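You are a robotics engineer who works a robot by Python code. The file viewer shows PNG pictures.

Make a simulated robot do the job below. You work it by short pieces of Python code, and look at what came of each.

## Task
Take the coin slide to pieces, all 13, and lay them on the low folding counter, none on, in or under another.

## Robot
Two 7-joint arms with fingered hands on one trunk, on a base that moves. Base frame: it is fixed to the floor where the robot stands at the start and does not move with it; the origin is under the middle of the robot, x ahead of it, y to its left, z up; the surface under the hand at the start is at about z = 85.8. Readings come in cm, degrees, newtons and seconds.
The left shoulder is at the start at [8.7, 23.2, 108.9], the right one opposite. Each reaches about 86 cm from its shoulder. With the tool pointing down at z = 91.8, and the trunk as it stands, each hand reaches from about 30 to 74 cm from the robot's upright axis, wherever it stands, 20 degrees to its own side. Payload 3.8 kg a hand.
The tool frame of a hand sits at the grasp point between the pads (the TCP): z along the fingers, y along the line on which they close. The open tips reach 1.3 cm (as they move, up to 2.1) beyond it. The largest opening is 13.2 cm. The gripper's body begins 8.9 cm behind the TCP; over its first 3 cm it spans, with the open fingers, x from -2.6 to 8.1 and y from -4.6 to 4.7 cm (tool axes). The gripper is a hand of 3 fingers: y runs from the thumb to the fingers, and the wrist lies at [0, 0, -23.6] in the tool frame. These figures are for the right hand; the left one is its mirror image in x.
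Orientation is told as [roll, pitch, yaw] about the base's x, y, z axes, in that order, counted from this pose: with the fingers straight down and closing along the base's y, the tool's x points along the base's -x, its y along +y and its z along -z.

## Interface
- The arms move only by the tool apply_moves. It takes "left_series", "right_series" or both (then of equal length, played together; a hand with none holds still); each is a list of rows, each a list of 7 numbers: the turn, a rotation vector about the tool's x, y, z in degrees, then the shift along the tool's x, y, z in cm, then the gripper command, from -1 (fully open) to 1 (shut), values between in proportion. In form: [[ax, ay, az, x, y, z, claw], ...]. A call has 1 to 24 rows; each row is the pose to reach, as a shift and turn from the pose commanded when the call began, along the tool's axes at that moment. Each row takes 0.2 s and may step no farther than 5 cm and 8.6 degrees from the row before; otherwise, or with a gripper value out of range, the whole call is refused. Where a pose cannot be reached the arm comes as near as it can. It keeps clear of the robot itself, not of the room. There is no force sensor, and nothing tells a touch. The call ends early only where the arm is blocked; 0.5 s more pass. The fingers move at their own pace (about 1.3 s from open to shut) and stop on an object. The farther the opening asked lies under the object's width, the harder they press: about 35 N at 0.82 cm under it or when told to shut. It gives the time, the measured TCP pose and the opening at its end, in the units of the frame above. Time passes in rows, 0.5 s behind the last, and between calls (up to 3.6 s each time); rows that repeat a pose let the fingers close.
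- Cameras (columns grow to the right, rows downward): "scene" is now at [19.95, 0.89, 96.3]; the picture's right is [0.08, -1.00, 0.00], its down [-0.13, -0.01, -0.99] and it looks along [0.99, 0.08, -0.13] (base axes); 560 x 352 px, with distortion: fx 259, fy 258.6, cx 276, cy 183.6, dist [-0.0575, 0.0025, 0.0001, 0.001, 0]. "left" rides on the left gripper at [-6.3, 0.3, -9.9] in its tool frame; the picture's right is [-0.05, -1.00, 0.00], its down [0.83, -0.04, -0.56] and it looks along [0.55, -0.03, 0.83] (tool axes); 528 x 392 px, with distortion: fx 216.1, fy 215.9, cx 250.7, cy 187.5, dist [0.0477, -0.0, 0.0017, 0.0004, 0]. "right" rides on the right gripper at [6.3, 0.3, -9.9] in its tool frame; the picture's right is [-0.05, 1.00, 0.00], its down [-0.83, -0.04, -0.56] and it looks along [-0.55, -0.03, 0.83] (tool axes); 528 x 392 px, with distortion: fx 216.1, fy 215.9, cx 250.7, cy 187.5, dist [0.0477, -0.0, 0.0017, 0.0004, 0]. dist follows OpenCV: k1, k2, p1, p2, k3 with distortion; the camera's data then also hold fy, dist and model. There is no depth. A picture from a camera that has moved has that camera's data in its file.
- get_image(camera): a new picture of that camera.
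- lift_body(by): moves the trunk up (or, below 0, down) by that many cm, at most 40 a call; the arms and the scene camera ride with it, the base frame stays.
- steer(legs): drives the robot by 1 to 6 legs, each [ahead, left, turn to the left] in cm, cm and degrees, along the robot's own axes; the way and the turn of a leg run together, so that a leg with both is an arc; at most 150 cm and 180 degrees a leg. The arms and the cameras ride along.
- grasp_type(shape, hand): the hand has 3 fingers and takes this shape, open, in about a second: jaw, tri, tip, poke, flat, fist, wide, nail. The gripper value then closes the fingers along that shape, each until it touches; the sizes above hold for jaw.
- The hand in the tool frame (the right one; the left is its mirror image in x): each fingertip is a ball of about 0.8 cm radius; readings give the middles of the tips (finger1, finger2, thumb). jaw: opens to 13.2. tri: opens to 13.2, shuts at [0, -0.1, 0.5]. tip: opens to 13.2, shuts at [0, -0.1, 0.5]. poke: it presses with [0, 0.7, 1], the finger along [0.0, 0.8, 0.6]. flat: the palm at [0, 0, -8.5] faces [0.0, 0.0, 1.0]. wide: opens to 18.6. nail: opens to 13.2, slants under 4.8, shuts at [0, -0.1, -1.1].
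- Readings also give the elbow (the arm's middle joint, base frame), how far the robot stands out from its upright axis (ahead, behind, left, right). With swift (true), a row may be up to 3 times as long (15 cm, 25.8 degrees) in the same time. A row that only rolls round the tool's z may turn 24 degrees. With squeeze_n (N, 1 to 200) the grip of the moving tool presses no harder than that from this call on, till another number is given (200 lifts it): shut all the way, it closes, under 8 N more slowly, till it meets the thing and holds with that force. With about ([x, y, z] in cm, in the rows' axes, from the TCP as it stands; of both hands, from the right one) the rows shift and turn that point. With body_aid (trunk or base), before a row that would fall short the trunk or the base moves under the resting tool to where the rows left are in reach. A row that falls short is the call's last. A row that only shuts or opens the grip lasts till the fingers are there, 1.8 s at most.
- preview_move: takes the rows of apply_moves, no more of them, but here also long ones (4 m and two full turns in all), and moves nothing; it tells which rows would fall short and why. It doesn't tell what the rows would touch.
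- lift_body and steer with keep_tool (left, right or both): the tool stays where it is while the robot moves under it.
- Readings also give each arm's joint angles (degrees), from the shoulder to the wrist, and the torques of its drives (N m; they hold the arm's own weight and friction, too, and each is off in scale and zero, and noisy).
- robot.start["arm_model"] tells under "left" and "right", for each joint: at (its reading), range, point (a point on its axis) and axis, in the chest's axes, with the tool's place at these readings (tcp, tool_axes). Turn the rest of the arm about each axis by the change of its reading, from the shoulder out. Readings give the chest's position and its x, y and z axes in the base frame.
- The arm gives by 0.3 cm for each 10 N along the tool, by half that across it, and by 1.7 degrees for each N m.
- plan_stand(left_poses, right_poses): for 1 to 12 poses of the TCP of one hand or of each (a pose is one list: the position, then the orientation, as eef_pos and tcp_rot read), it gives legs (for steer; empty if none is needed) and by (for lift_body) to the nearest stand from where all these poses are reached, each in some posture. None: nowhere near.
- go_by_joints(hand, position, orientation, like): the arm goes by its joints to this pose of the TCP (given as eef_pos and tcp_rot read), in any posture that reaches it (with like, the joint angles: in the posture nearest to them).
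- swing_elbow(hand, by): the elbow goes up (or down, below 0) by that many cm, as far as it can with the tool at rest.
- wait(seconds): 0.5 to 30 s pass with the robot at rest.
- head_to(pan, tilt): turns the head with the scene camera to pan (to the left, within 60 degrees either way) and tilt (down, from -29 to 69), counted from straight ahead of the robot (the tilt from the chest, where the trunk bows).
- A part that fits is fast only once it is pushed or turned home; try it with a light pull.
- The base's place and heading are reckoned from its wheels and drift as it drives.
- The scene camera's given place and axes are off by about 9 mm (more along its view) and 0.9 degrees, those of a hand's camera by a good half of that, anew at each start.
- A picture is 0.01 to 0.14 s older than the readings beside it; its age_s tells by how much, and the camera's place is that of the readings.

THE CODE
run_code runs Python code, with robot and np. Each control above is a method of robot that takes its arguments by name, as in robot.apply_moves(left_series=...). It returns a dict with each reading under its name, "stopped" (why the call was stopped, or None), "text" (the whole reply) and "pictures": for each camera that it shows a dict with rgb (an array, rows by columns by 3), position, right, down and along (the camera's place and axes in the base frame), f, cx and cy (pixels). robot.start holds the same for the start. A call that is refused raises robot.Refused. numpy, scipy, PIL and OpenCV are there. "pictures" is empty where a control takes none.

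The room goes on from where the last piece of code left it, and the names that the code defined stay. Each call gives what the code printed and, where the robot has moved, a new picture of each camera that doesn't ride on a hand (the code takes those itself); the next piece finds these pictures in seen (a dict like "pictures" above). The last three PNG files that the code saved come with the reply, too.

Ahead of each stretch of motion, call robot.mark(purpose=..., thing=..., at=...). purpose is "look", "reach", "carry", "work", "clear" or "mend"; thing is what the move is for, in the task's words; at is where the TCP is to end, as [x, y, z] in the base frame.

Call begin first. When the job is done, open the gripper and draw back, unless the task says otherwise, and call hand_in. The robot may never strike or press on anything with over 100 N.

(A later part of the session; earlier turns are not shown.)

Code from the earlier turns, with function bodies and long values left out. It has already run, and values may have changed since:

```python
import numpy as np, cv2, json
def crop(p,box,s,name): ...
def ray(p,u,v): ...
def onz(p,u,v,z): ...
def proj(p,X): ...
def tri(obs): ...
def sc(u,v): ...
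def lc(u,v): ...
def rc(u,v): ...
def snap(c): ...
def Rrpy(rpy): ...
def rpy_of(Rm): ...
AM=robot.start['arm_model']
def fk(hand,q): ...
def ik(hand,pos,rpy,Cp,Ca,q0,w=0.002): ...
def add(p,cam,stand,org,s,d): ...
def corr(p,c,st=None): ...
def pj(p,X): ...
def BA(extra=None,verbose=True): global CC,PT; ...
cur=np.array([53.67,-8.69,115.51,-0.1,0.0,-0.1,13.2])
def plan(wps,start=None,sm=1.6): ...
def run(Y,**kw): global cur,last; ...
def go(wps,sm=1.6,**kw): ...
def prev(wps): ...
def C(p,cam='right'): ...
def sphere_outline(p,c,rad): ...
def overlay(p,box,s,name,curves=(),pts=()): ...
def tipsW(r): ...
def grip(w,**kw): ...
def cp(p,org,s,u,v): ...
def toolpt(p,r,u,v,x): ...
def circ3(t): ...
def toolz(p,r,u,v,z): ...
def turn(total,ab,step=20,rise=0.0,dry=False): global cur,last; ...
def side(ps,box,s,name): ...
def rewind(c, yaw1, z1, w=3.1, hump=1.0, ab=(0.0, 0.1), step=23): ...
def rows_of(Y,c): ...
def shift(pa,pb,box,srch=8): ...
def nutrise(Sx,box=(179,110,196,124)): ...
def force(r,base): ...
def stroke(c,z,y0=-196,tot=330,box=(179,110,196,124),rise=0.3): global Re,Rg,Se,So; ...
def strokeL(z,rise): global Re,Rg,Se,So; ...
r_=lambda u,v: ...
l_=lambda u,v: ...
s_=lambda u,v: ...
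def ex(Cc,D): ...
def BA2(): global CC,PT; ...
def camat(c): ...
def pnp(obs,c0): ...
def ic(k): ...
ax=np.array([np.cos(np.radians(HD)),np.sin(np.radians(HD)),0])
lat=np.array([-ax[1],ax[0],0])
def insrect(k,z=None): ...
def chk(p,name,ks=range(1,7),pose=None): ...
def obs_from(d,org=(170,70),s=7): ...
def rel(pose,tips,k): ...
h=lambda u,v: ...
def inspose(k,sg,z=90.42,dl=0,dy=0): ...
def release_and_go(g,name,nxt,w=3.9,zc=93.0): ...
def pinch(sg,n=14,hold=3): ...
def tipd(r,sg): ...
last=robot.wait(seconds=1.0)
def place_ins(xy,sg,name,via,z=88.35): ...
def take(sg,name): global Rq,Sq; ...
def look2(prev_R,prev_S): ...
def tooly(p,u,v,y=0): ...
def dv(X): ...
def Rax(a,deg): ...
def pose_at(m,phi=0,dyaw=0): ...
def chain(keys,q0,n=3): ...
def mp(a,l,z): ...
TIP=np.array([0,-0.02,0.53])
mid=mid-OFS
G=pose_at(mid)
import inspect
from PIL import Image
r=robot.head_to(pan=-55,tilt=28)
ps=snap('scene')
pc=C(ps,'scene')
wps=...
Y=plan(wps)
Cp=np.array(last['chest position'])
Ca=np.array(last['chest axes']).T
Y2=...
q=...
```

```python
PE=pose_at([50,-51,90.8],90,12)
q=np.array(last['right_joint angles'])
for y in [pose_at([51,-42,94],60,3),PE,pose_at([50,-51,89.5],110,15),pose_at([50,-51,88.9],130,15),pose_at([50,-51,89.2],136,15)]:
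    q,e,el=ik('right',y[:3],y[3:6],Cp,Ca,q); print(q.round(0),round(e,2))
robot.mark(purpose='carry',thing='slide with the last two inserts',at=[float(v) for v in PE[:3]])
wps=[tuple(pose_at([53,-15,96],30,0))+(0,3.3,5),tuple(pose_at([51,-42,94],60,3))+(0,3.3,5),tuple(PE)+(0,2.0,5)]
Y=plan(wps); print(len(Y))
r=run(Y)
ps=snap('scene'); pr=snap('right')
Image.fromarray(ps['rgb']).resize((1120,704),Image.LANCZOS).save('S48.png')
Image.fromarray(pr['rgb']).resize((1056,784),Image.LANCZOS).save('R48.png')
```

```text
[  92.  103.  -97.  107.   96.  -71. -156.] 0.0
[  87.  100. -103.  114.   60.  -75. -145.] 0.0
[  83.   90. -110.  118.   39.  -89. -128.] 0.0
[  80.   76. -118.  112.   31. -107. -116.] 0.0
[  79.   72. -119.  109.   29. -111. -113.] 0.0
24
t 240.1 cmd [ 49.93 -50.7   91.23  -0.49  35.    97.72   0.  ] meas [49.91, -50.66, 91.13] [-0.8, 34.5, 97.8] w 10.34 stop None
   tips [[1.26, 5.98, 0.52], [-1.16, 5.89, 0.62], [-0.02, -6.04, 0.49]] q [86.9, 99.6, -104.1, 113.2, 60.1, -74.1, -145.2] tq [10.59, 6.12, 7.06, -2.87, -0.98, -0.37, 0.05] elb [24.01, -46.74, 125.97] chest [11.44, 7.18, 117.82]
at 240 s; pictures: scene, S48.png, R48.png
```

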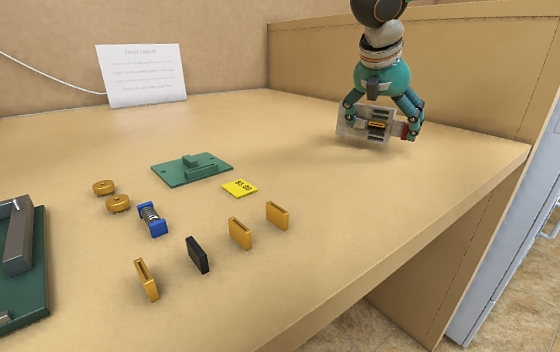

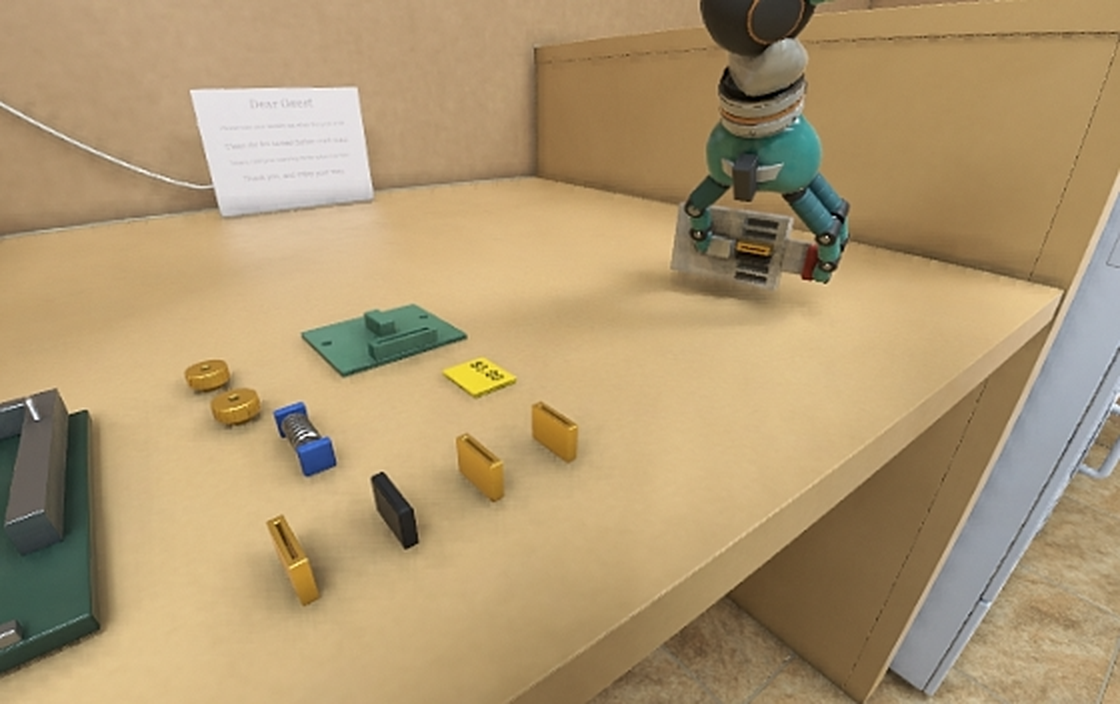

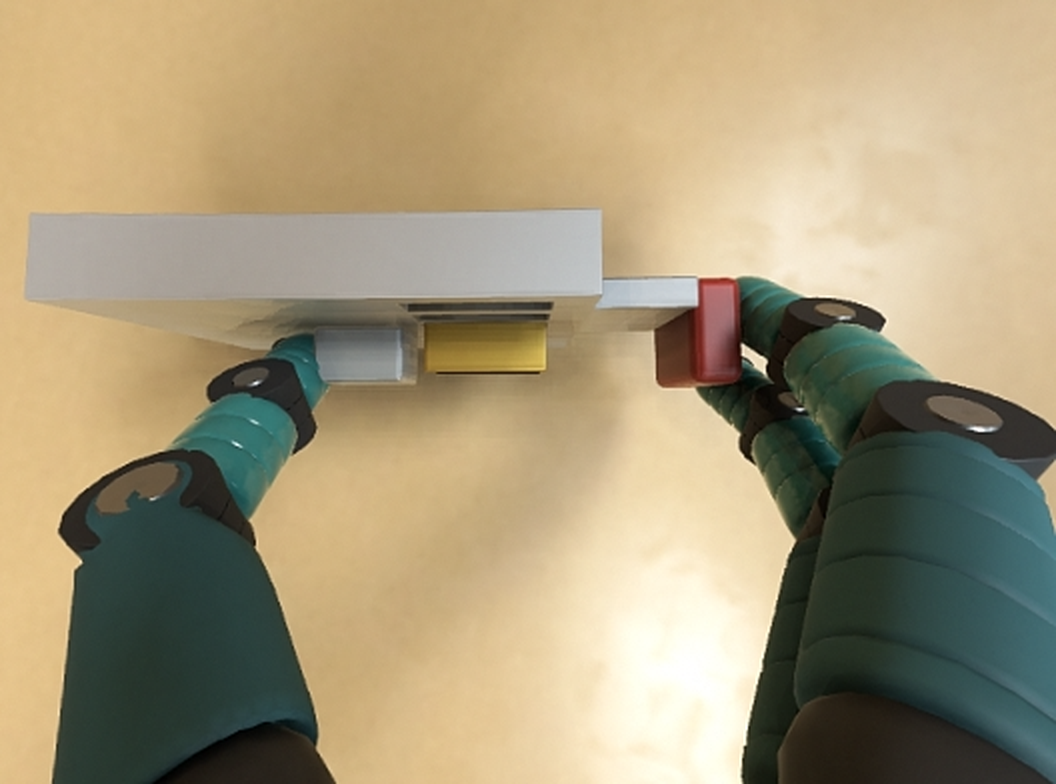

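```python
PT=pose_at([50,-57,89.25],128,15)
q=np.array(last['right_joint angles'])
wps=[tuple(pose_at([50,-51.5,90.15],104,14))+(0,1.0,4),tuple(pose_at([50,-54,89.75],116,15))+(0,1.0,2),tuple(PT)+(0,1.0,2)]
Y=plan(wps); print(len(Y))
print(robot.preview_move(right_series=rows_of(Y,cur))['text'][:400])
robot.mark(purpose='work',thing='tip the last two inserts out of the slide',at=[float(v) for v in PT[:3]])
r=run(Y)
ps=snap('scene'); pr=snap('right')
crop(ps,(290,40,490,220),5,'S49.png')
Image.fromarray(pr['rgb']).resize((1056,784),Image.LANCZOS).save('R49.png')
```

```text
18
every row is in reach
right fingertips at the last pose, as now bent (base frame): [[44.2, -58.4, 90.4], [44.1, -57.8, 88.1], [55.9, -55.8, 89.1]]
t 244.1 cmd [ 49.89 -56.51  89.41   3.54  72.94 104.17   0.  ] meas [49.89, -56.51, 89.2] [3.8, 72.8, 104.5] w 10.34 stop None
   tips [[1.26, 5.98, 0.52], [-1.16, 5.89, 0.62], [-0.02, -6.04, 0.49]] q [79.8, 83.8, -117.8, 108.8, 26.3, -96.1, -120.9] tq [12.05, 8.3, 4.57, -2.46, -0.76, -1.31, 0.02] elb [31.38, -45.23, 120.25] chest [11.92, 7.22, 117.54]
at 244 s; pictures: scene, S49.png, R49.png
```

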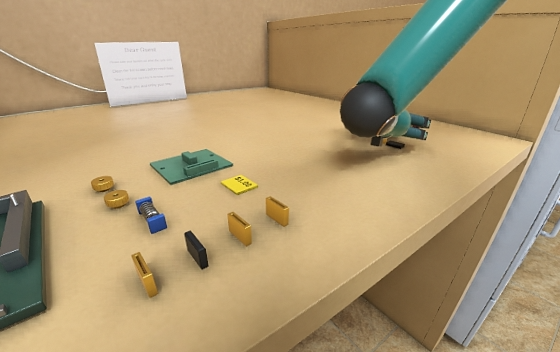

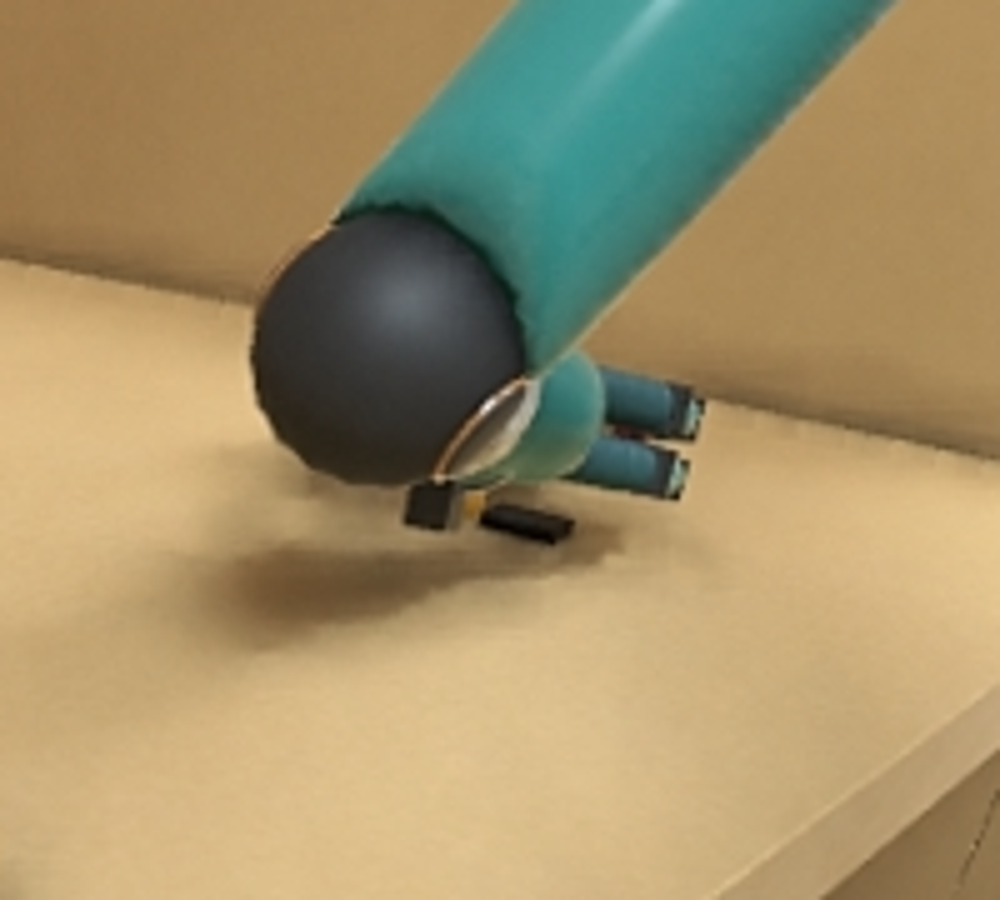

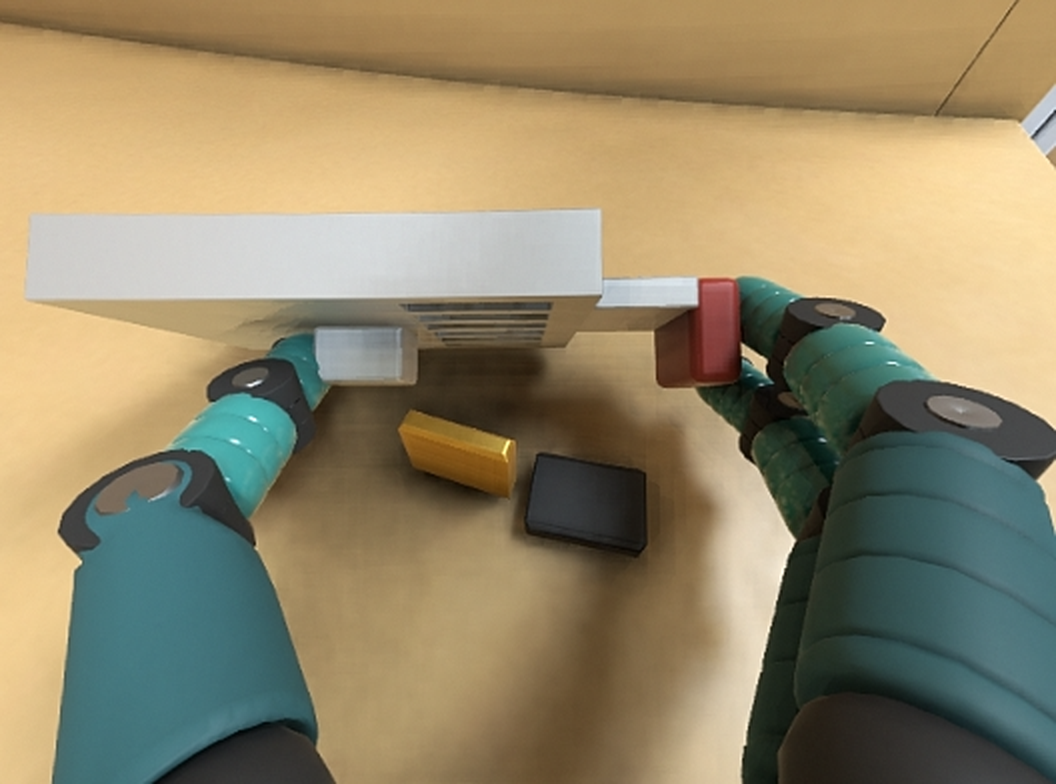

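```python
pc=C(pr,'right')
for n,uv,z in [('blk',(538,453),86.55),('blk',(647,471),86.55),('blk',(643,548),86.55),('blk',(525,529),86.55),('gold top',(410,410),88.1),('gold top',(516,440),88.1),('gold bot',(510,497),85.85),('gold bot',(413,468),85.85)]:
    print(n,onz(pc,uv[0]/2,uv[1]/2,z).round(2))
PD=pose_at([63,-39,88.75],3,-75)
wps=[tuple(pose_at([50,-57,93],112,12))+(0,1.5,6),tuple(pose_at([52,-53,95],90,2))+(0,2.5,7),tuple(pose_at([57,-45,95],50,-35))+(0,3,7.5),tuple(pose_at([63,-39,91.5],8,-72))+(0,3,7.5),tuple(PD)+(0,0.9,4)]
Y=plan(wps); print(len(Y))
print(robot.preview_move(right_series=rows_of(Y[::-2][::-1],cur))['text'][:400])
q=np.array(last['right_joint angles'])
# slide corners in tool frame
SC=np.array([mid+ax*a+lat*b+np.array([0,0,c]) for a in(-2.2,13.2) for b in(-4.1,4.1) for c in(-2.5,-0.5)])
SCt=(SC-G[:3])@Rrpy(G[3:6])
for y in Y:
    q,e,el=ik('right',y[:3],y[3:6],Cp,Ca,q)
    Rm=Rrpy(y[3:6]); S=y[:3]+SCt@Rm.T
    print(y[:6].round(1),q.round(0),round(e,2),'wr',(y[:3]+Rm@[0,0,-23.6]).round(0),'cam',(y[:3]+Rm@[8.3,0,-12.6]).round(1),'low',S[:,2].min().round(1))
print(S.round(1))
```

```text
blk [ 49.02 -55.39  86.55]
blk [ 45.82 -55.34  86.55]
blk [ 45.99 -53.1   86.55]
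blk [ 49.07 -53.04  86.55]
gold top [ 52.78 -55.31  88.1 ]
gold top [ 49.59 -54.82  88.1 ]
gold bot [ 49.69 -54.16  85.85]
gold bot [ 52.9  -54.6   85.85]
26
every row is in reach
right fingertips at the last pose, as now bent (base frame): [[61.3, -33.2, 87.6], [62.9, -33.0, 89.4], [63.8, -44.9, 89.0]]
[ 49.9 -56.5  89.9   3.2  71.1 103.5] [  80.   85. -117.  109.   28.  -95. -122.] 0.0 wr [ 46. -35.  97.] cam [ 48.4 -47.4 101.8] low 86.6
[ 49.9 -56.5  91.1   2.4  66.  101.8] [  82.   89. -115.  111.   31.  -91. -127.] 0.0 wr [ 46. -35. 101.] cam [ 48.7 -48.5 103.8] low 87.6
[ 49.9 -56.5  92.5   1.4  60.3  99.8] [  85.   93. -112.  112.   37.  -88. -132.] 0.0 wr [ 47. -36. 104.] cam [ 49.1 -49.8 105.9] low 88.7
[ 50.2 -56.   93.5   0.7  54.3  97.3] [  87.   96. -109.  112.   44.  -85. -137.] 0.0 wr [ 48. -37. 107.] cam [ 49.7 -50.7 107.6] low 89.5
[ 50.8 -55.   94.2   0.3  48.1  94.3] [  89.   97. -107.  110.   52.  -84. -141.] 0.0 wr [ 50. -37. 110.] cam [ 50.5 -51.2 108.7] low 89.9
[ 51.3 -53.9  94.8  -0.1  41.9  91.2] [  91.   97. -104.  107.   60.  -83. -144.] 0.0 wr [ 51. -38. 112.] cam [ 51.3 -51.7 109.7] low 90.3
[ 51.9 -52.8  95.3  -0.4  35.8  87.7] [  92.   97. -102.  104.   68.  -82. -147.] 0.0 wr [ 52. -39. 114.] cam [ 51.9 -52.2 110.4] low 90.7
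[ 52.6 -51.8  95.4  -0.6  30.1  83.2] [  93.   96. -101.  100.   75.  -82. -147.] 0.0 wr [ 54. -40. 116.] cam [ 52.3 -52.6 110.5] low 90.7
[ 53.3 -50.7  95.5  -0.8  24.7  78.1] [  93.   95. -100.   96.   82.  -82. -147.] 0.0 wr [ 55. -41. 117.] cam [ 52.6 -52.9 110.4] low 90.5
[ 53.9 -49.7  95.5  -1.   19.3  73. ] [  93.   94.  -98.   92.   88.  -81. -146.] 0.0 wr [ 56. -42. 118.] cam [ 52.7 -53.1 110.1] low 90.3
[ 54.6 -48.6  95.5  -1.1  13.9  68. ] [  93.   94.  -97.   89.   93.  -80. -144.] 0.0 wr [ 56. -43. 118.] cam [ 52.5 -53.2 109.7] low 90.2
[ 55.3 -47.6  95.5  -1.3   8.4  62.9] [  92.   94.  -96.   87.   99.  -78. -142.] 0.0 wr [ 56. -44. 119.] cam [ 52.1 -53.1 109.2] low 90.2
[ 56.  -46.5  95.5  -1.5   3.   57.8] [  91.   95.  -95.   86.  103.  -75. -140.] 0.0 wr [ 56. -45. 119.] cam [ 51.6 -52.8 108.5] low 90.2
[ 56.6 -45.5  95.5  -1.6  -2.4  52.8] [  90.   96.  -95.   87.  107.  -71. -137.] 0.0 wr [ 55. -46. 119.] cam [ 51.  -52.3 107.7] low 90.2
[ 57.3 -44.6  95.3  -1.8  -7.9  47.8] [  89.   98.  -94.   88.  111.  -66. -134.] 0.0 wr [ 55. -47. 119.] cam [ 50.4 -51.7 106.6] low 90.0
[ 58.1 -43.8  94.8  -2.  -13.5  43. ] [  87.   99.  -94.   89.  114.  -60. -131.] 0.0 wr [ 54. -47. 118.] cam [ 49.7 -51.  105.1] low 89.7
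[ 58.8 -43.   94.3  -2.2 -19.   38.2] [  85.  101.  -95.   92.  116.  -53. -127.] 0.0 wr [ 52. -47. 117.] cam [ 49.1 -50.  103.5] low 89.4
[ 59.6 -42.2  93.8  -2.4 -24.6  33.4] [  84.  102.  -95.   95.  117.  -44. -123.] 0.0 wr [ 51. -47. 115.] cam [ 48.6 -48.8 101.8] low 89.1
[ 60.3 -41.4  93.3  -2.7 -30.1  28.7] [  82.  103.  -96.   99.  116.  -35. -118.] 0.0 wr [ 49. -46. 114.] cam [ 48.2 -47.4 100.1] low 88.9
[ 61.1 -40.6  92.8  -2.9 -35.7  23.9] [  80.  104.  -97.  102.  112.  -25. -109.] 0.0 wr [ 48. -45. 112.] cam [ 48.  -45.8  98.2] low 88.7
[ 61.8 -39.9  92.4  -3.1 -41.2  19.1] [ 78. 104. -98. 106.  96. -16. -91.] 0.0 wr [ 47. -44. 110.] cam [ 47.9 -44.   96.4] low 88.6
[ 62.4 -39.2  91.8  -3.2 -46.   15. ] [ 71. 104. -93. 109.  58. -11. -51.] 0.0 wr [ 46. -42. 108.] cam [ 47.9 -42.4  94.6] low 88.3
[ 62.6 -39.   91.   -3.4 -48.5  13.3] [ 63. 103. -86. 110.  31. -11. -23.] 0.0 wr [ 45. -42. 107.] cam [ 47.9 -41.7  93.1] low 87.7
[ 62.6 -39.   90.1  -3.5 -50.1  12.4] [ 56. 102. -82. 111.  15. -12.  -7.] 0.0 wr [ 45. -42. 105.] cam [ 47.8 -41.5  91.8] low 87.0
[ 62.6 -39.   89.4  -3.6 -51.5  11.6] [ 52. 101. -78. 111.   3. -13.   4.] 0.0 wr [ 44. -41. 104.] cam [ 47.7 -41.3  90.7] low 86.3
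[ 62.6 -39.   89.1  -3.6 -52.   11.4] [ 50. 100. -77. 111.  -1. -14.   7.] 0.0 wr [ 44. -41. 104.] cam [ 47.7 -41.2  90.3] low 86.0
[[ 58.5 -37.5  86.5]
 [ 58.6 -37.5  88.5]
 [ 66.6 -36.2  86. ]
 [ 66.7 -36.2  88. ]
 [ 60.8 -52.7  86.5]
 [ 60.9 -52.7  88.5]
 [ 68.9 -51.4  86. ]
 [ 69.  -51.4  88. ]]
at 244 s; pictures: scene
```

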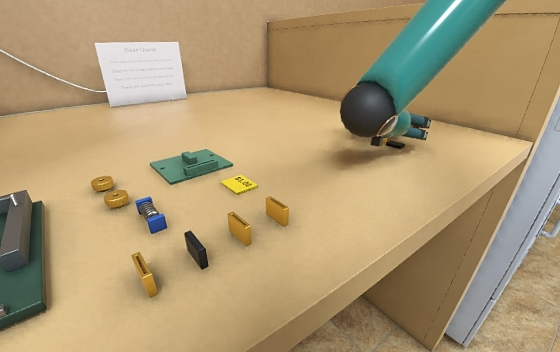

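```python
for dy in (-30,-40,-50,-60):
  for m in ([66,-36],[68,-38],[63,-36]):
    PD=pose_at(m+[88.75],3,dy)
    wps=[tuple(pose_at([50,-57,93],112,12))+(0,1.5,6),tuple(pose_at([52,-53,95],90,2))+(0,2.5,7),tuple(pose_at([58,-45,95],50,dy*.5))+(0,3,7.5),tuple(pose_at(m+[91.5],8,dy))+(0,3,7.5),tuple(PD)+(0,0.9,4)]
    Y=plan(wps); q=np.array(last['right_joint angles']);Q=[]
    for y in Y:
        q,e,el=ik('right',y[:3],y[3:6],Cp,Ca,q);Q.append(q)
    Q=np.array(Q);Rm=Rrpy(y[3:6])
    print(dy,m,len(Y),Q[-1].round(0),'maxstep',np.abs(np.diff(Q,axis=0)).max().round(0),'q7min',Q[:,6].min().round(0),'cam',(y[:3]+Rm@[8.3,0,-12.6]).round(1),'elb',el.round(0))
```

```text
-30 [66, -36] 23 [  34.   78.  -36.   71.  138.  -53. -172.] maxstep 18.0 q7min -172.0 cam [ 56.7 -48.4  90.3] elb [ 26. -47. 111.]
-30 [68, -38] 23 [  37.   72.  -29.   61.  130.  -61. -172.] maxstep 15.0 q7min -172.0 cam [ 58.7 -50.4  90.3] elb [ 28. -45. 109.]
-30 [63, -36] 23 [  25.   81.  -30.   78.  139.  -50. -172.] maxstep 22.0 q7min -172.0 cam [ 53.7 -48.4  90.3] elb [ 23. -48. 112.]
-40 [66, -36] 24 [  39.   88.  -54.   83.  152.  -34. -172.] maxstep 11.0 q7min -172.0 cam [ 54.7 -46.6  90.3] elb [ 25. -48. 116.]
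-40 [68, -38] 24 [  42.   84.  -53.   74.  150.  -40. -172.] maxstep 12.0 q7min -172.0 cam [ 56.7 -48.6  90.3] elb [ 26. -47. 115.]
-40 [63, -36] 24 [  28.   90.  -44.   89.  151.  -32. -172.] maxstep 18.0 q7min -172.0 cam [ 51.7 -46.6  90.3] elb [ 22. -49. 117.]
-50 [66, -36] 24 [  49.   93.  -70.   92.  162.  -18. -172.] maxstep 9.0 q7min -172.0 cam [ 53.1 -44.5  90.3] elb [ 24. -48. 119.]
-50 [68, -38] 24 [  51.   90.  -71.   84.  162.  -23. -172.] maxstep 8.0 q7min -172.0 cam [ 55.1 -46.5  90.3] elb [ 26. -47. 118.]
-50 [63, -36] 24 [  36.   96.  -58.   98.  161.  -16. -172.] maxstep 14.0 q7min -172.0 cam [ 50.1 -44.5  90.3] elb [ 22. -49. 120.]
-60 [66, -36] 25 [  53.   95.  -76.  100.  138.   -4. -141.] maxstep 11.0 q7min -148.0 cam [ 51.8 -42.1  90.3] elb [ 24. -48. 121.]
-60 [68, -38] 25 [  54.   92.  -76.   93.  153.   -9. -155.] maxstep 10.0 q7min -155.0 cam [ 53.8 -44.1  90.3] elb [ 25. -48. 120.]
-60 [63, -36] 25 [  42.   99.  -67.  105.  140.   -2. -144.] maxstep 13.0 q7min -148.0 cam [ 48.8 -42.1  90.3] elb [ 22. -48. 121.]
at 244 s; pictures: none, as the robot has not moved
```

```python
m=[67,-37];dy=-60
PD=pose_at(m+[88.85],3,dy)
wps=[tuple(pose_at([50,-57,93],112,12))+(0,1.6,6.5),tuple(pose_at([52,-53,95],90,2))+(0,2.5,7.5),tuple(pose_at([58,-45,95],50,dy*.5))+(0,3,7.6),tuple(pose_at(m+[91.3],8,dy))+(0,3,7.6),tuple(PD)+(0,0.9,4)]
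Y=plan(wps);print(len(Y))
pv=robot.preview_move(right_series=rows_of(Y if len(Y)<=24 else Y[1:],cur))['text'];print(pv[:400])
if pv.startswith('every row'):
    robot.mark(purpose='carry',thing='slide',at=[float(v) for v in pose_at(m+[88.35],3,dy)[:3]])
    r=run(Y)
    ps=snap('scene'); pr=snap('right')
    crop(ps,(200,60,460,240),4,'S50.png')
    Image.fromarray(pr['rgb']).resize((1056,784),Image.LANCZOS).save('R50.png')
```

```text
24
every row is in reach
right fingertips at the last pose, as now bent (base frame): [[63.9, -31.8, 87.7], [65.3, -31.2, 89.5], [69.3, -42.4, 89.1]]
t 249.2 cmd [ 66.6  -37.14  89.18  -3.6  -51.96  26.35   0.  ] meas [66.59, -37.08, 89.01] [-3.5, -51.9, 26.4] w 10.25 stop None
   tips [[1.25, 5.9, 0.51], [-1.16, 5.89, 0.62], [-0.02, -6.04, 0.49]] q [52.7, 94.0, -74.3, 96.9, 144.0, -6.6, -146.6] tq [12.03, 12.74, 8.67, -2.6, 0.19, 1.12, -0.18] elb [24.59, -48.0, 120.11] chest [11.8, 7.18, 117.56]
at 249 s; pictures: scene, S50.png, R50.png
```

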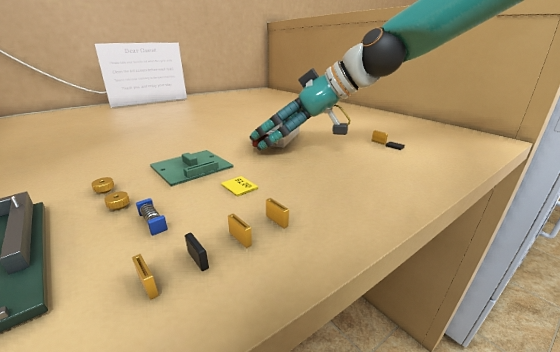

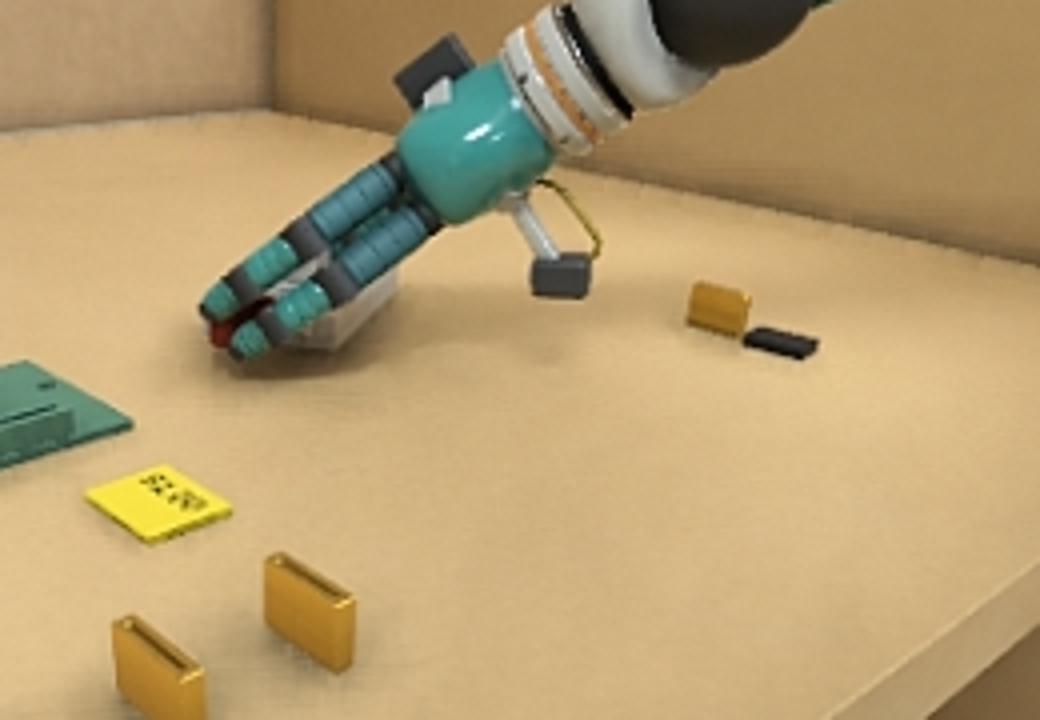

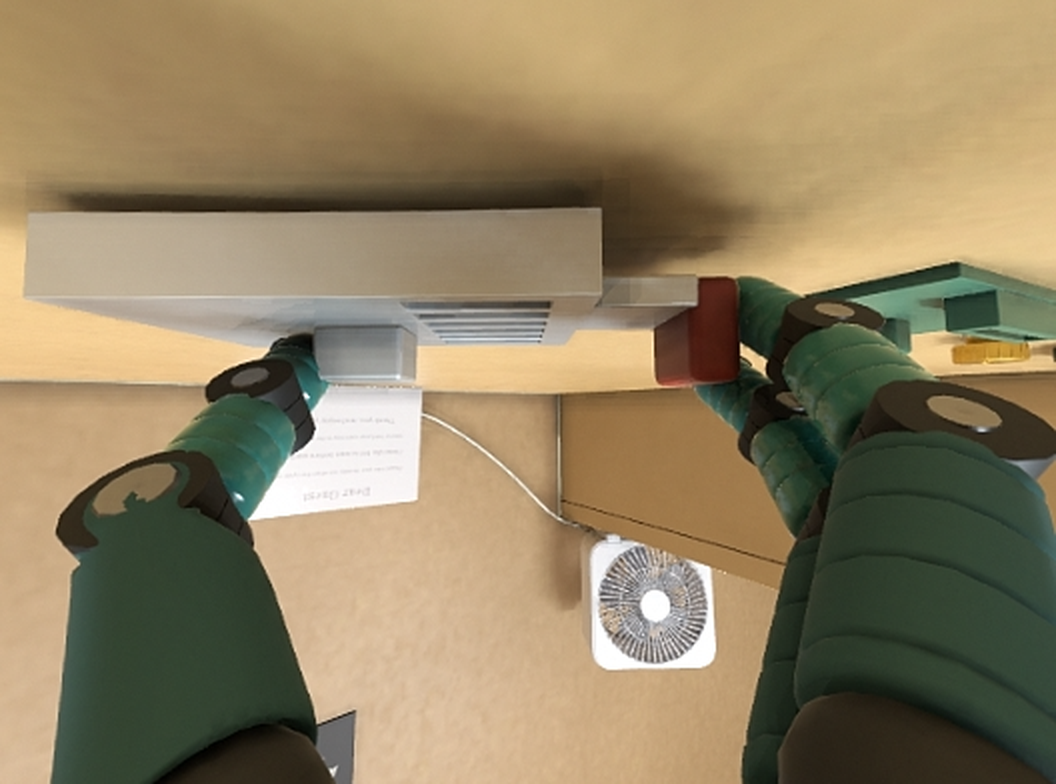

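```python
pc=C(pr,'right')
Rm=Rrpy(cur[3:6]); ctr=np.array(last['right_eef_pos'])+Rm@TIP; l2=Rax([0,0,1],dy)@lat
for uv in [(601,208),(28,212),(602,293),(24,297)]:
    o,d=ray(pc,uv[0]/2,uv[1]/2); t=((ctr-4.1*l2-o)@l2)/(d@l2); print((o+t*d).round(2))
b=np.array(last['right_joint torques'])
r=go([(None,None,cur[2]-0.33,None,None,None,0,0.3)],sm=0.6)
print(force(r,b))
pr=snap('right');Image.fromarray(pr['rgb']).resize((1056,784),Image.LANCZOS).save('R51.png')
```

```text
[ 62.54 -37.03  86.54]
[ 67.04 -47.23  86.54]
[ 62.54 -37.03  88.2 ]
[ 67.02 -47.19  88.22]
t 250.1 cmd [ 66.6  -37.14  88.85  -3.6  -51.96  26.35   0.  ] meas [66.61, -37.06, 88.88] [-3.3, -51.9, 26.2] w 10.25 stop None
   tips [[1.25, 5.9, 0.51], [-1.16, 5.89, 0.62], [-0.02, -6.04, 0.49]] q [47.9, 93.3, -68.3, 96.6, 134.6, -7.5, -138.3] tq [12.17, 13.54, 8.02, -2.44, 0.15, 1.18, -0.2] elb [24.65, -47.99, 119.67] chest [11.83, 7.16, 117.54]
[-1.15 -0.9   0.42]
at 250 s; pictures: scene, R51.png
```

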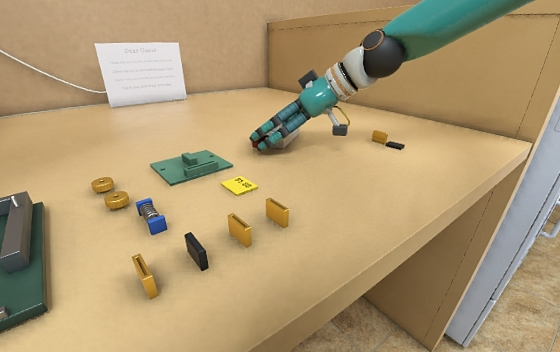

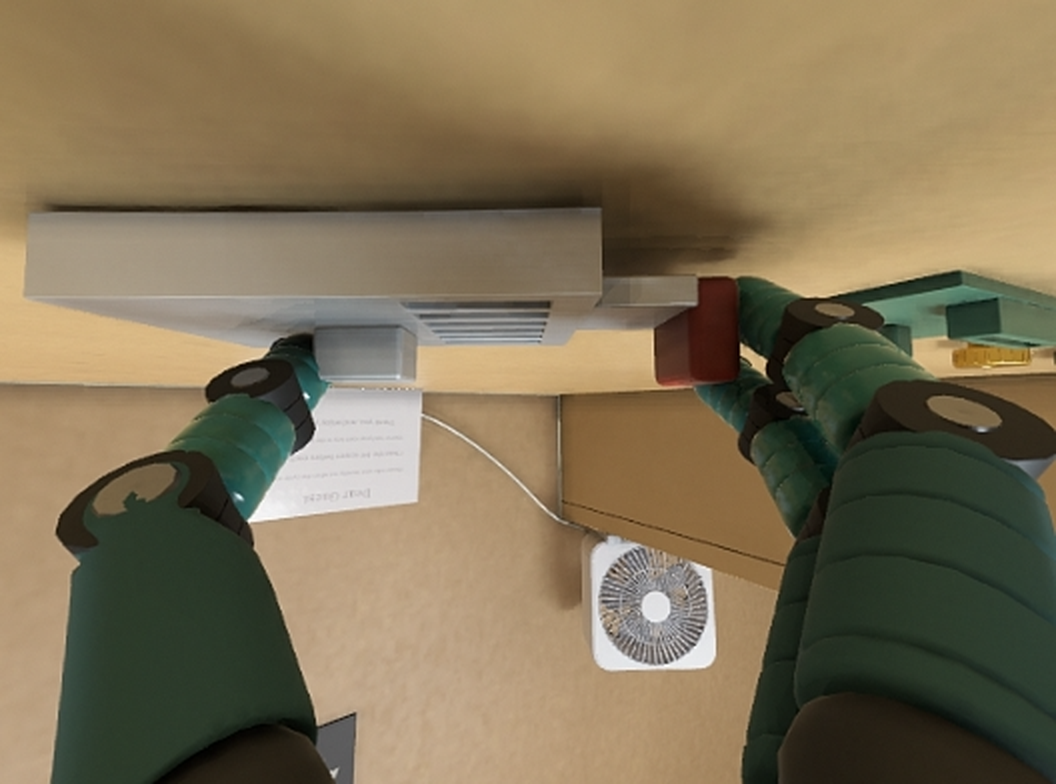

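```python
b=np.array(last['right_joint torques'])
r=go([(None,None,cur[2]-0.32,None,None,None,0,0.3)],sm=0.6)
print(force(r,b))
pr=snap('right');Image.fromarray(pr['rgb']).resize((1056,784),Image.LANCZOS).save('R52.png')
```

```text
t 250.7 cmd [ 66.6  -37.14  88.53  -3.6  -51.96  26.35   0.  ] meas [66.56, -37.01, 88.72] [-3.5, -52.0, 26.3] w 10.25 stop None
   tips [[1.25, 5.9, 0.51], [-1.16, 5.89, 0.62], [-0.02, -6.04, 0.49]] q [47.1, 93.0, -67.6, 96.3, 134.9, -7.4, -138.9] tq [10.08, 12.3, 7.66, -2.43, 0.1, 0.77, -0.21] elb [24.31, -47.69, 119.29] chest [11.81, 7.19, 117.55]
[ 0.37  0.64 -2.58]
at 251 s; pictures: scene, R52.png
```

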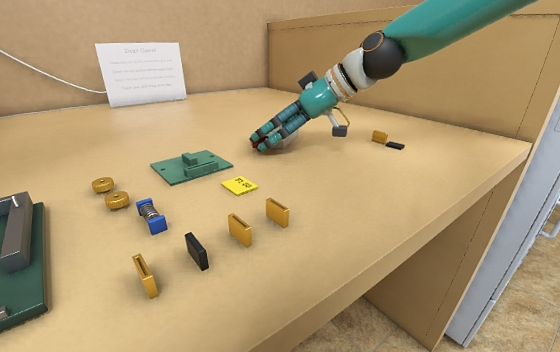

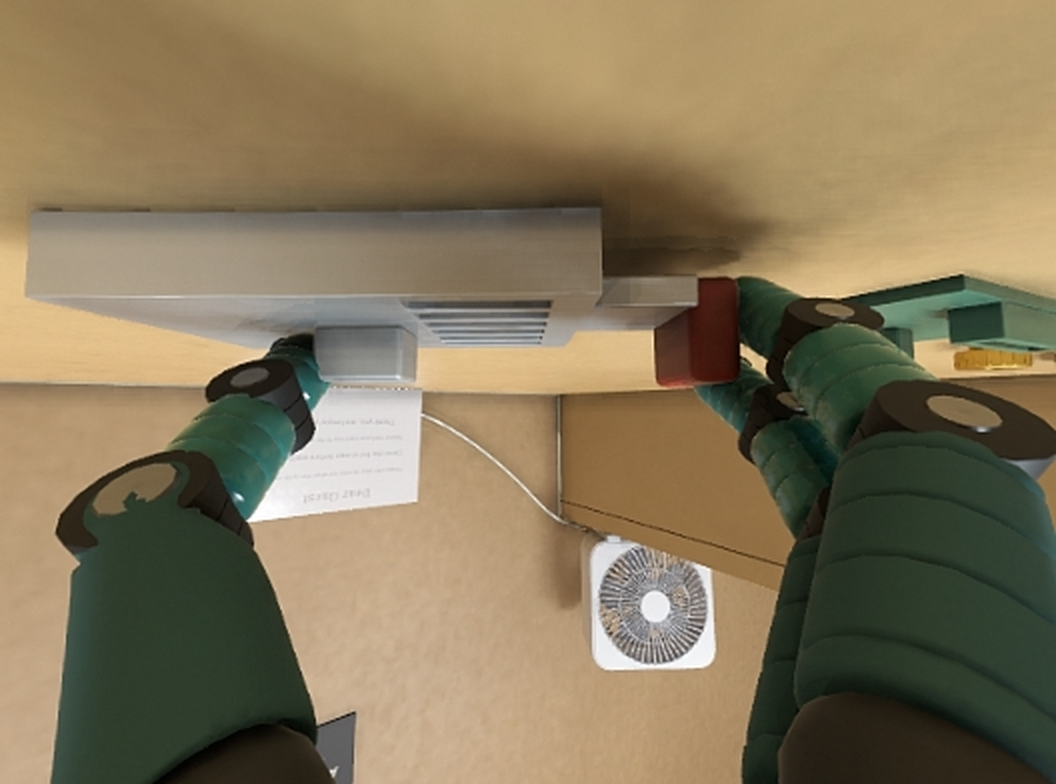

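```python
st=cur.copy();st[6]=12.6
wps=[(66.4,-37.2,93,-3.6,-51,26.3,12.6,1.4),(61,-38.5,101,-2,-38,24,13.2,3,6),(54,-40,110,0,-18,20,13.2,3.5,6)]
Y=plan(wps,start=st);q=np.array(last['right_joint angles'])
for y in Y:
    q,e,el=ik('right',y[:3],y[3:6],Cp,Ca,q);print(y.round(1),q.round(0),round(e,2),el.round(0))
pv=robot.preview_move(right_series=rows_of(Y,cur))['text'];print(pv[:200])
if pv.startswith('every row'):
    robot.mark(purpose='clear',thing='slide',at=[54,-40,110])
    r=grip(12.6)
    if r['right_grip_width']>12:
        r=run(Y)
    ps=snap('scene'); pr=snap('right')
    Image.fromarray(ps['rgb']).resize((1120,704),Image.LANCZOS).save('S53.png')
    Image.fromarray(pr['rgb']).resize((1056,784),Image.LANCZOS).save('R53.png')
```

```text
[ 66.6 -37.1  88.9  -3.6 -51.9  26.3  12.6] [  48.   93.  -69.   96.  134.   -8. -138.] 0.0 [ 24. -48. 119.]
[ 66.5 -37.2  90.1  -3.6 -51.6  26.3  12.6] [  50.   95.  -70.   97.  131.   -8. -134.] 0.0 [ 24. -48. 120.]
[ 66.5 -37.2  91.4  -3.6 -51.3  26.3  12.6] [  52.   96.  -71.   99.  128.   -9. -130.] 0.0 [ 24. -48. 121.]
[ 66.2 -37.2  92.9  -3.5 -50.6  26.2  12.6] [  55.   98.  -72.  100.  124.  -11. -125.] 0.0 [ 23. -48. 122.]
[ 65.1 -37.5  94.9  -3.2 -47.9  25.8  12.7] [  58.  101.  -72.  102.  117.  -16. -115.] 0.0 [ 22. -48. 124.]
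[ 63.5 -37.9  97.2  -2.8 -44.1  25.1  12.9] [  60.  105.  -71.  105.  113.  -23. -109.] 0.0 [ 21. -48. 126.]
[ 62.  -38.3  99.6  -2.3 -40.3  24.4  13.1] [  62.  108.  -69.  107.  113.  -30. -106.] 0.0 [ 20. -48. 127.]
[ 60.2 -38.7 102.   -1.8 -35.8  23.5  13.2] [  65.  111.  -67.  107.  112.  -39. -104.] 0.0 [ 18. -47. 128.]
[ 58.3 -39.1 104.5  -1.2 -30.3  22.5  13.2] [  68.  112.  -63.  107.  112.  -50. -101.] 0.0 [ 18. -47. 129.]
[ 56.3 -39.5 107.   -0.7 -24.7  21.3  13.2] [ 70. 113. -60. 106. 113. -62. -99.] 0.0 [ 17. -47. 129.]
[ 54.6 -39.9 109.2  -0.2 -19.8  20.4  13.2] [ 73. 113. -57. 105. 113. -72. -97.] 0.0 [ 18. -47. 129.]
[ 54.  -40.  110.    0.  -18.   20.   13.2] [ 74. 112. -56. 104. 113. -76. -96.] 0.0 [ 18. -47. 129.]
every row is in reach
right fingertips at the last pose, as now bent (base frame): [[51.0, -34.8, 109.1], [53.2, -34.0, 109.8], [56.2, -45.6, 109.5]]
t 252.2 cmd [ 66.6  -37.14  88.53  -3.6  -51.96  26.35  12.6 ] meas [66.56, -37.03, 88.44] [-3.5, -52.0, 26.3] w 12.72 stop None
   tips [[1.19, 7.09, 0.52], [-1.2, 7.12, 0.59], [-0.01, -7.22, 0.35]] q [46.8, 92.8, -67.3, 96.2, 134.9, -7.4, -139.0] tq [9.64, 12.22, 6.78, -2.24, 0.21, 0.56, -0.08] elb [24.43, -47.88, 118.91] chest [11.81, 7.19, 117.54]
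t 255.1 cmd [ 54.  -40.  110.    0.  -18.   20.   13.2] meas [53.86, -40.05, 109.85] [0.1, -18.2, 20.2] w 13.09 stop None
   tips [[1.14, 7.35, 0.49], [-1.22, 7.4, 0.48], [-0.03, -7.49, 0.4]] q [78.9, 113.0, -61.4, 104.2, 112.8, -75.6, -96.7] tq [7.81, 5.89, 6.65, -3.98, 0.13, 0.36, -0.08] elb [17.65, -47.18, 129.22] chest [11.82, 7.19, 117.54]
at 255 s; pictures: scene, S53.png, R53.png
```

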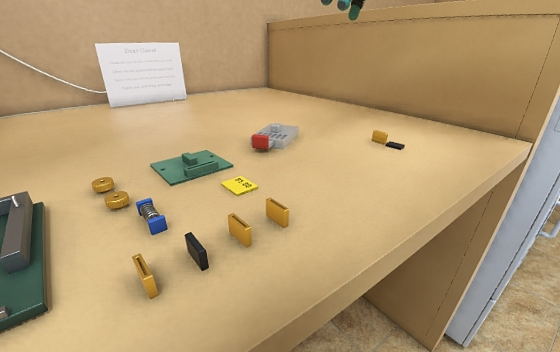

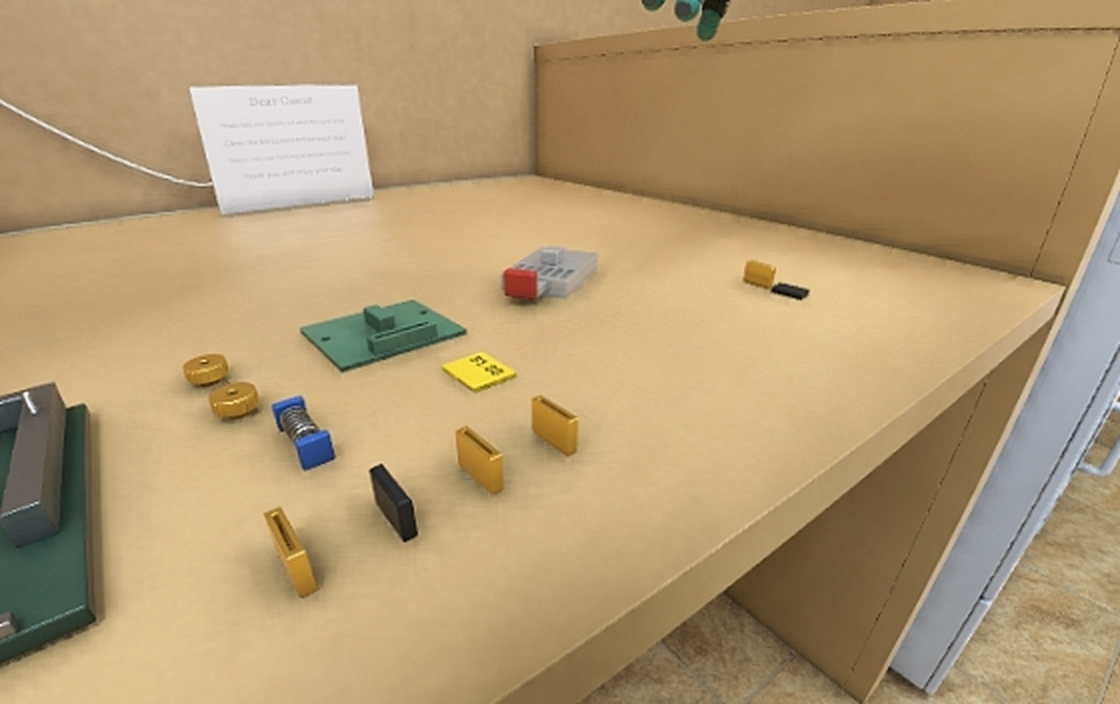

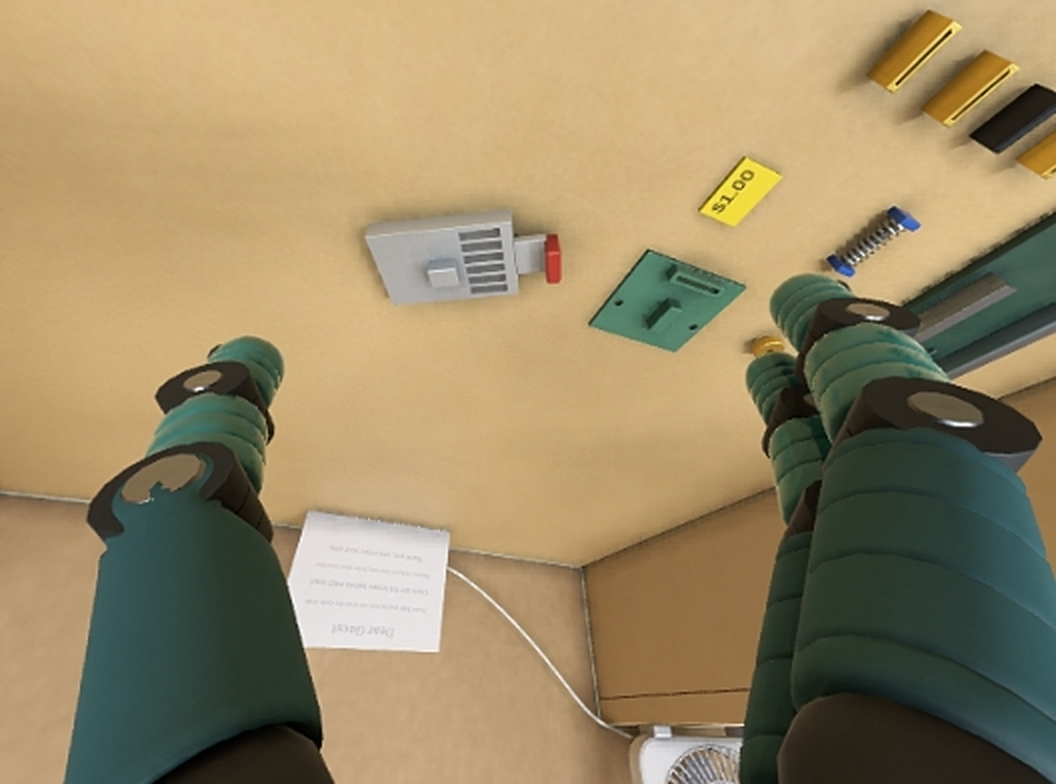

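```python
pl=snap('left')
Image.fromarray(pl['rgb']).resize((1320,980),Image.LANCZOS).save('L54.png')
ps=snap('scene'); crop(ps,(355,115,420,165),12,'S54.png')
pr=snap('right'); crop(pr,(170,85,300,170),7,'R54.png')
```

```text
at 255 s; pictures: L54.png, S54.png, R54.png
```

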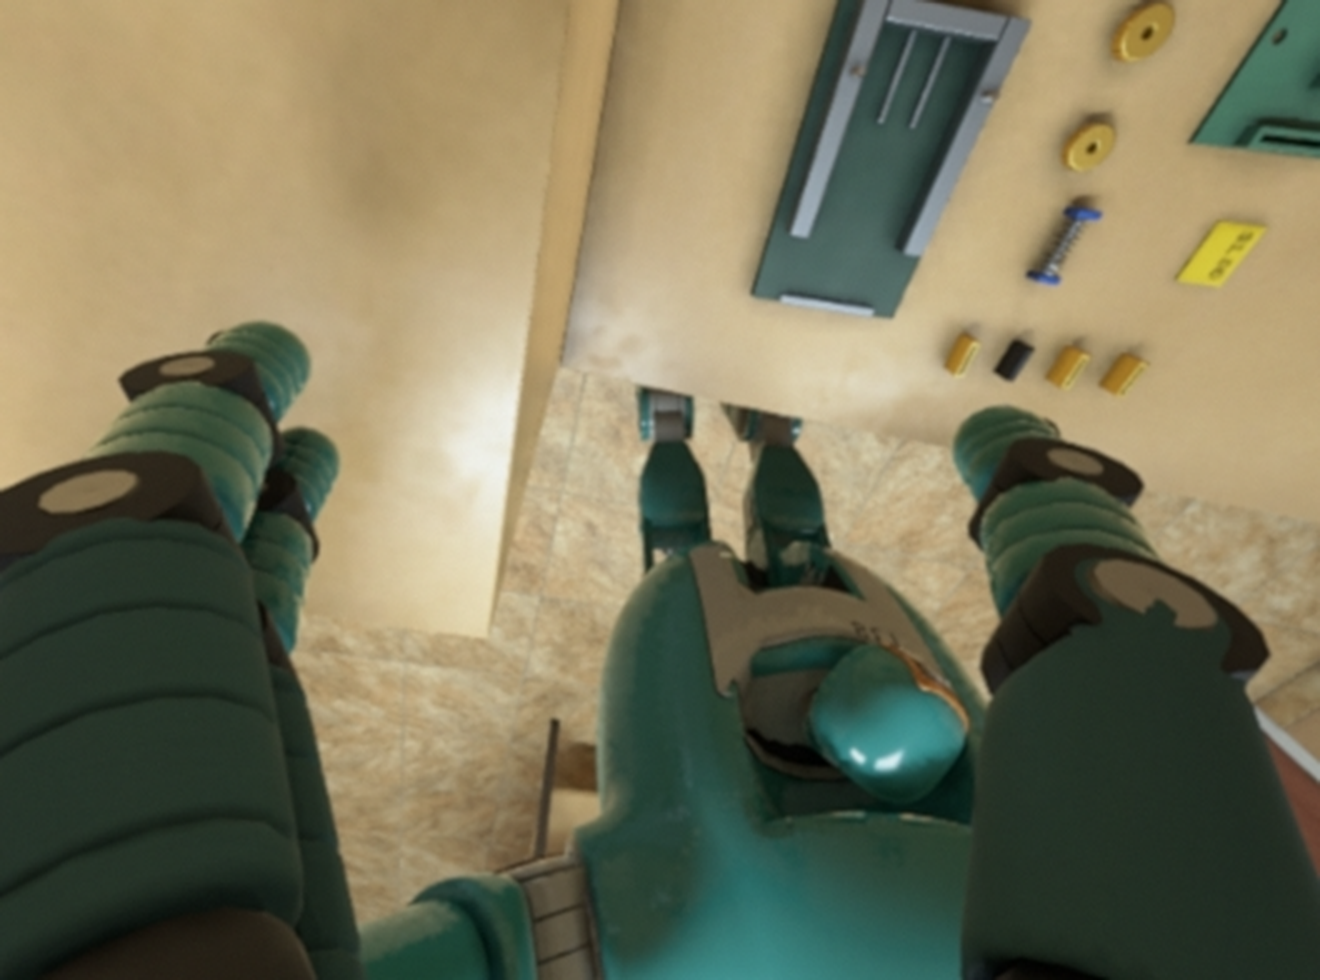

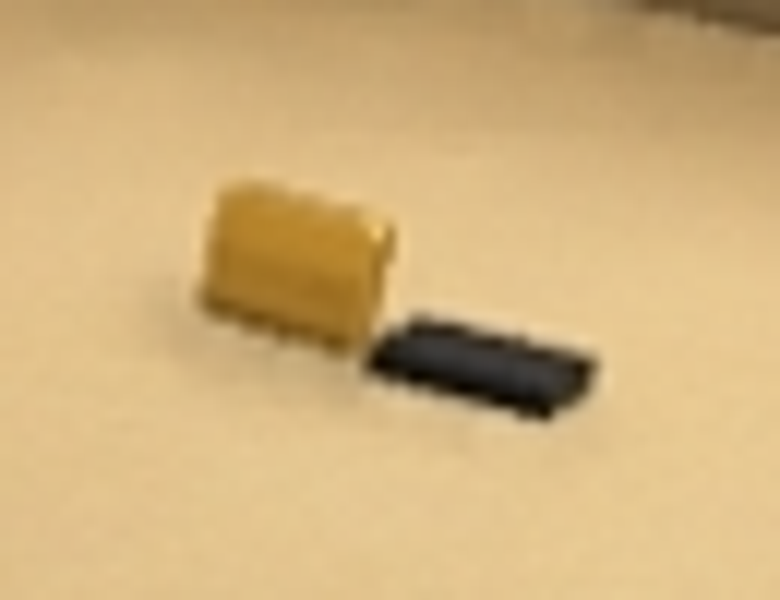

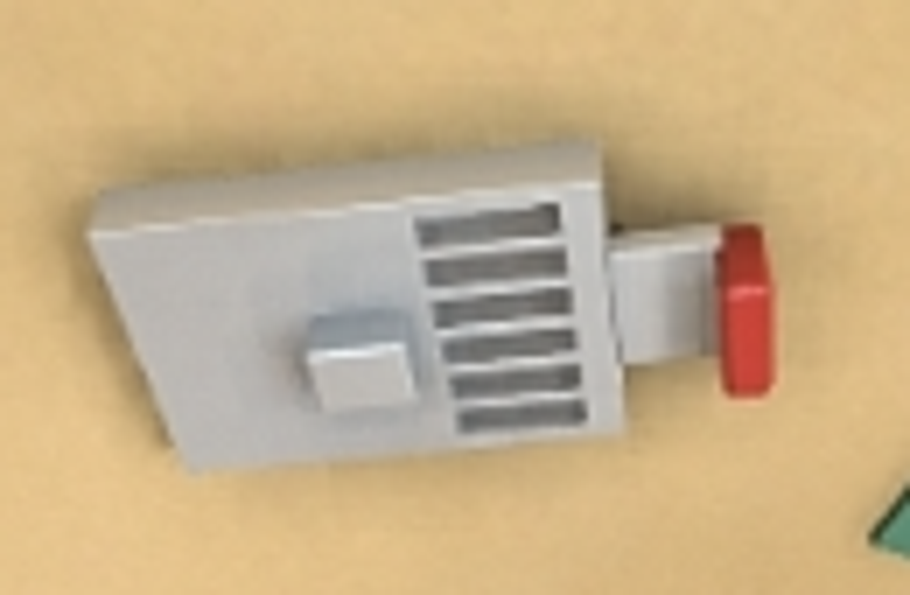

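Request:
hand_in()

```text
Handed in.
```

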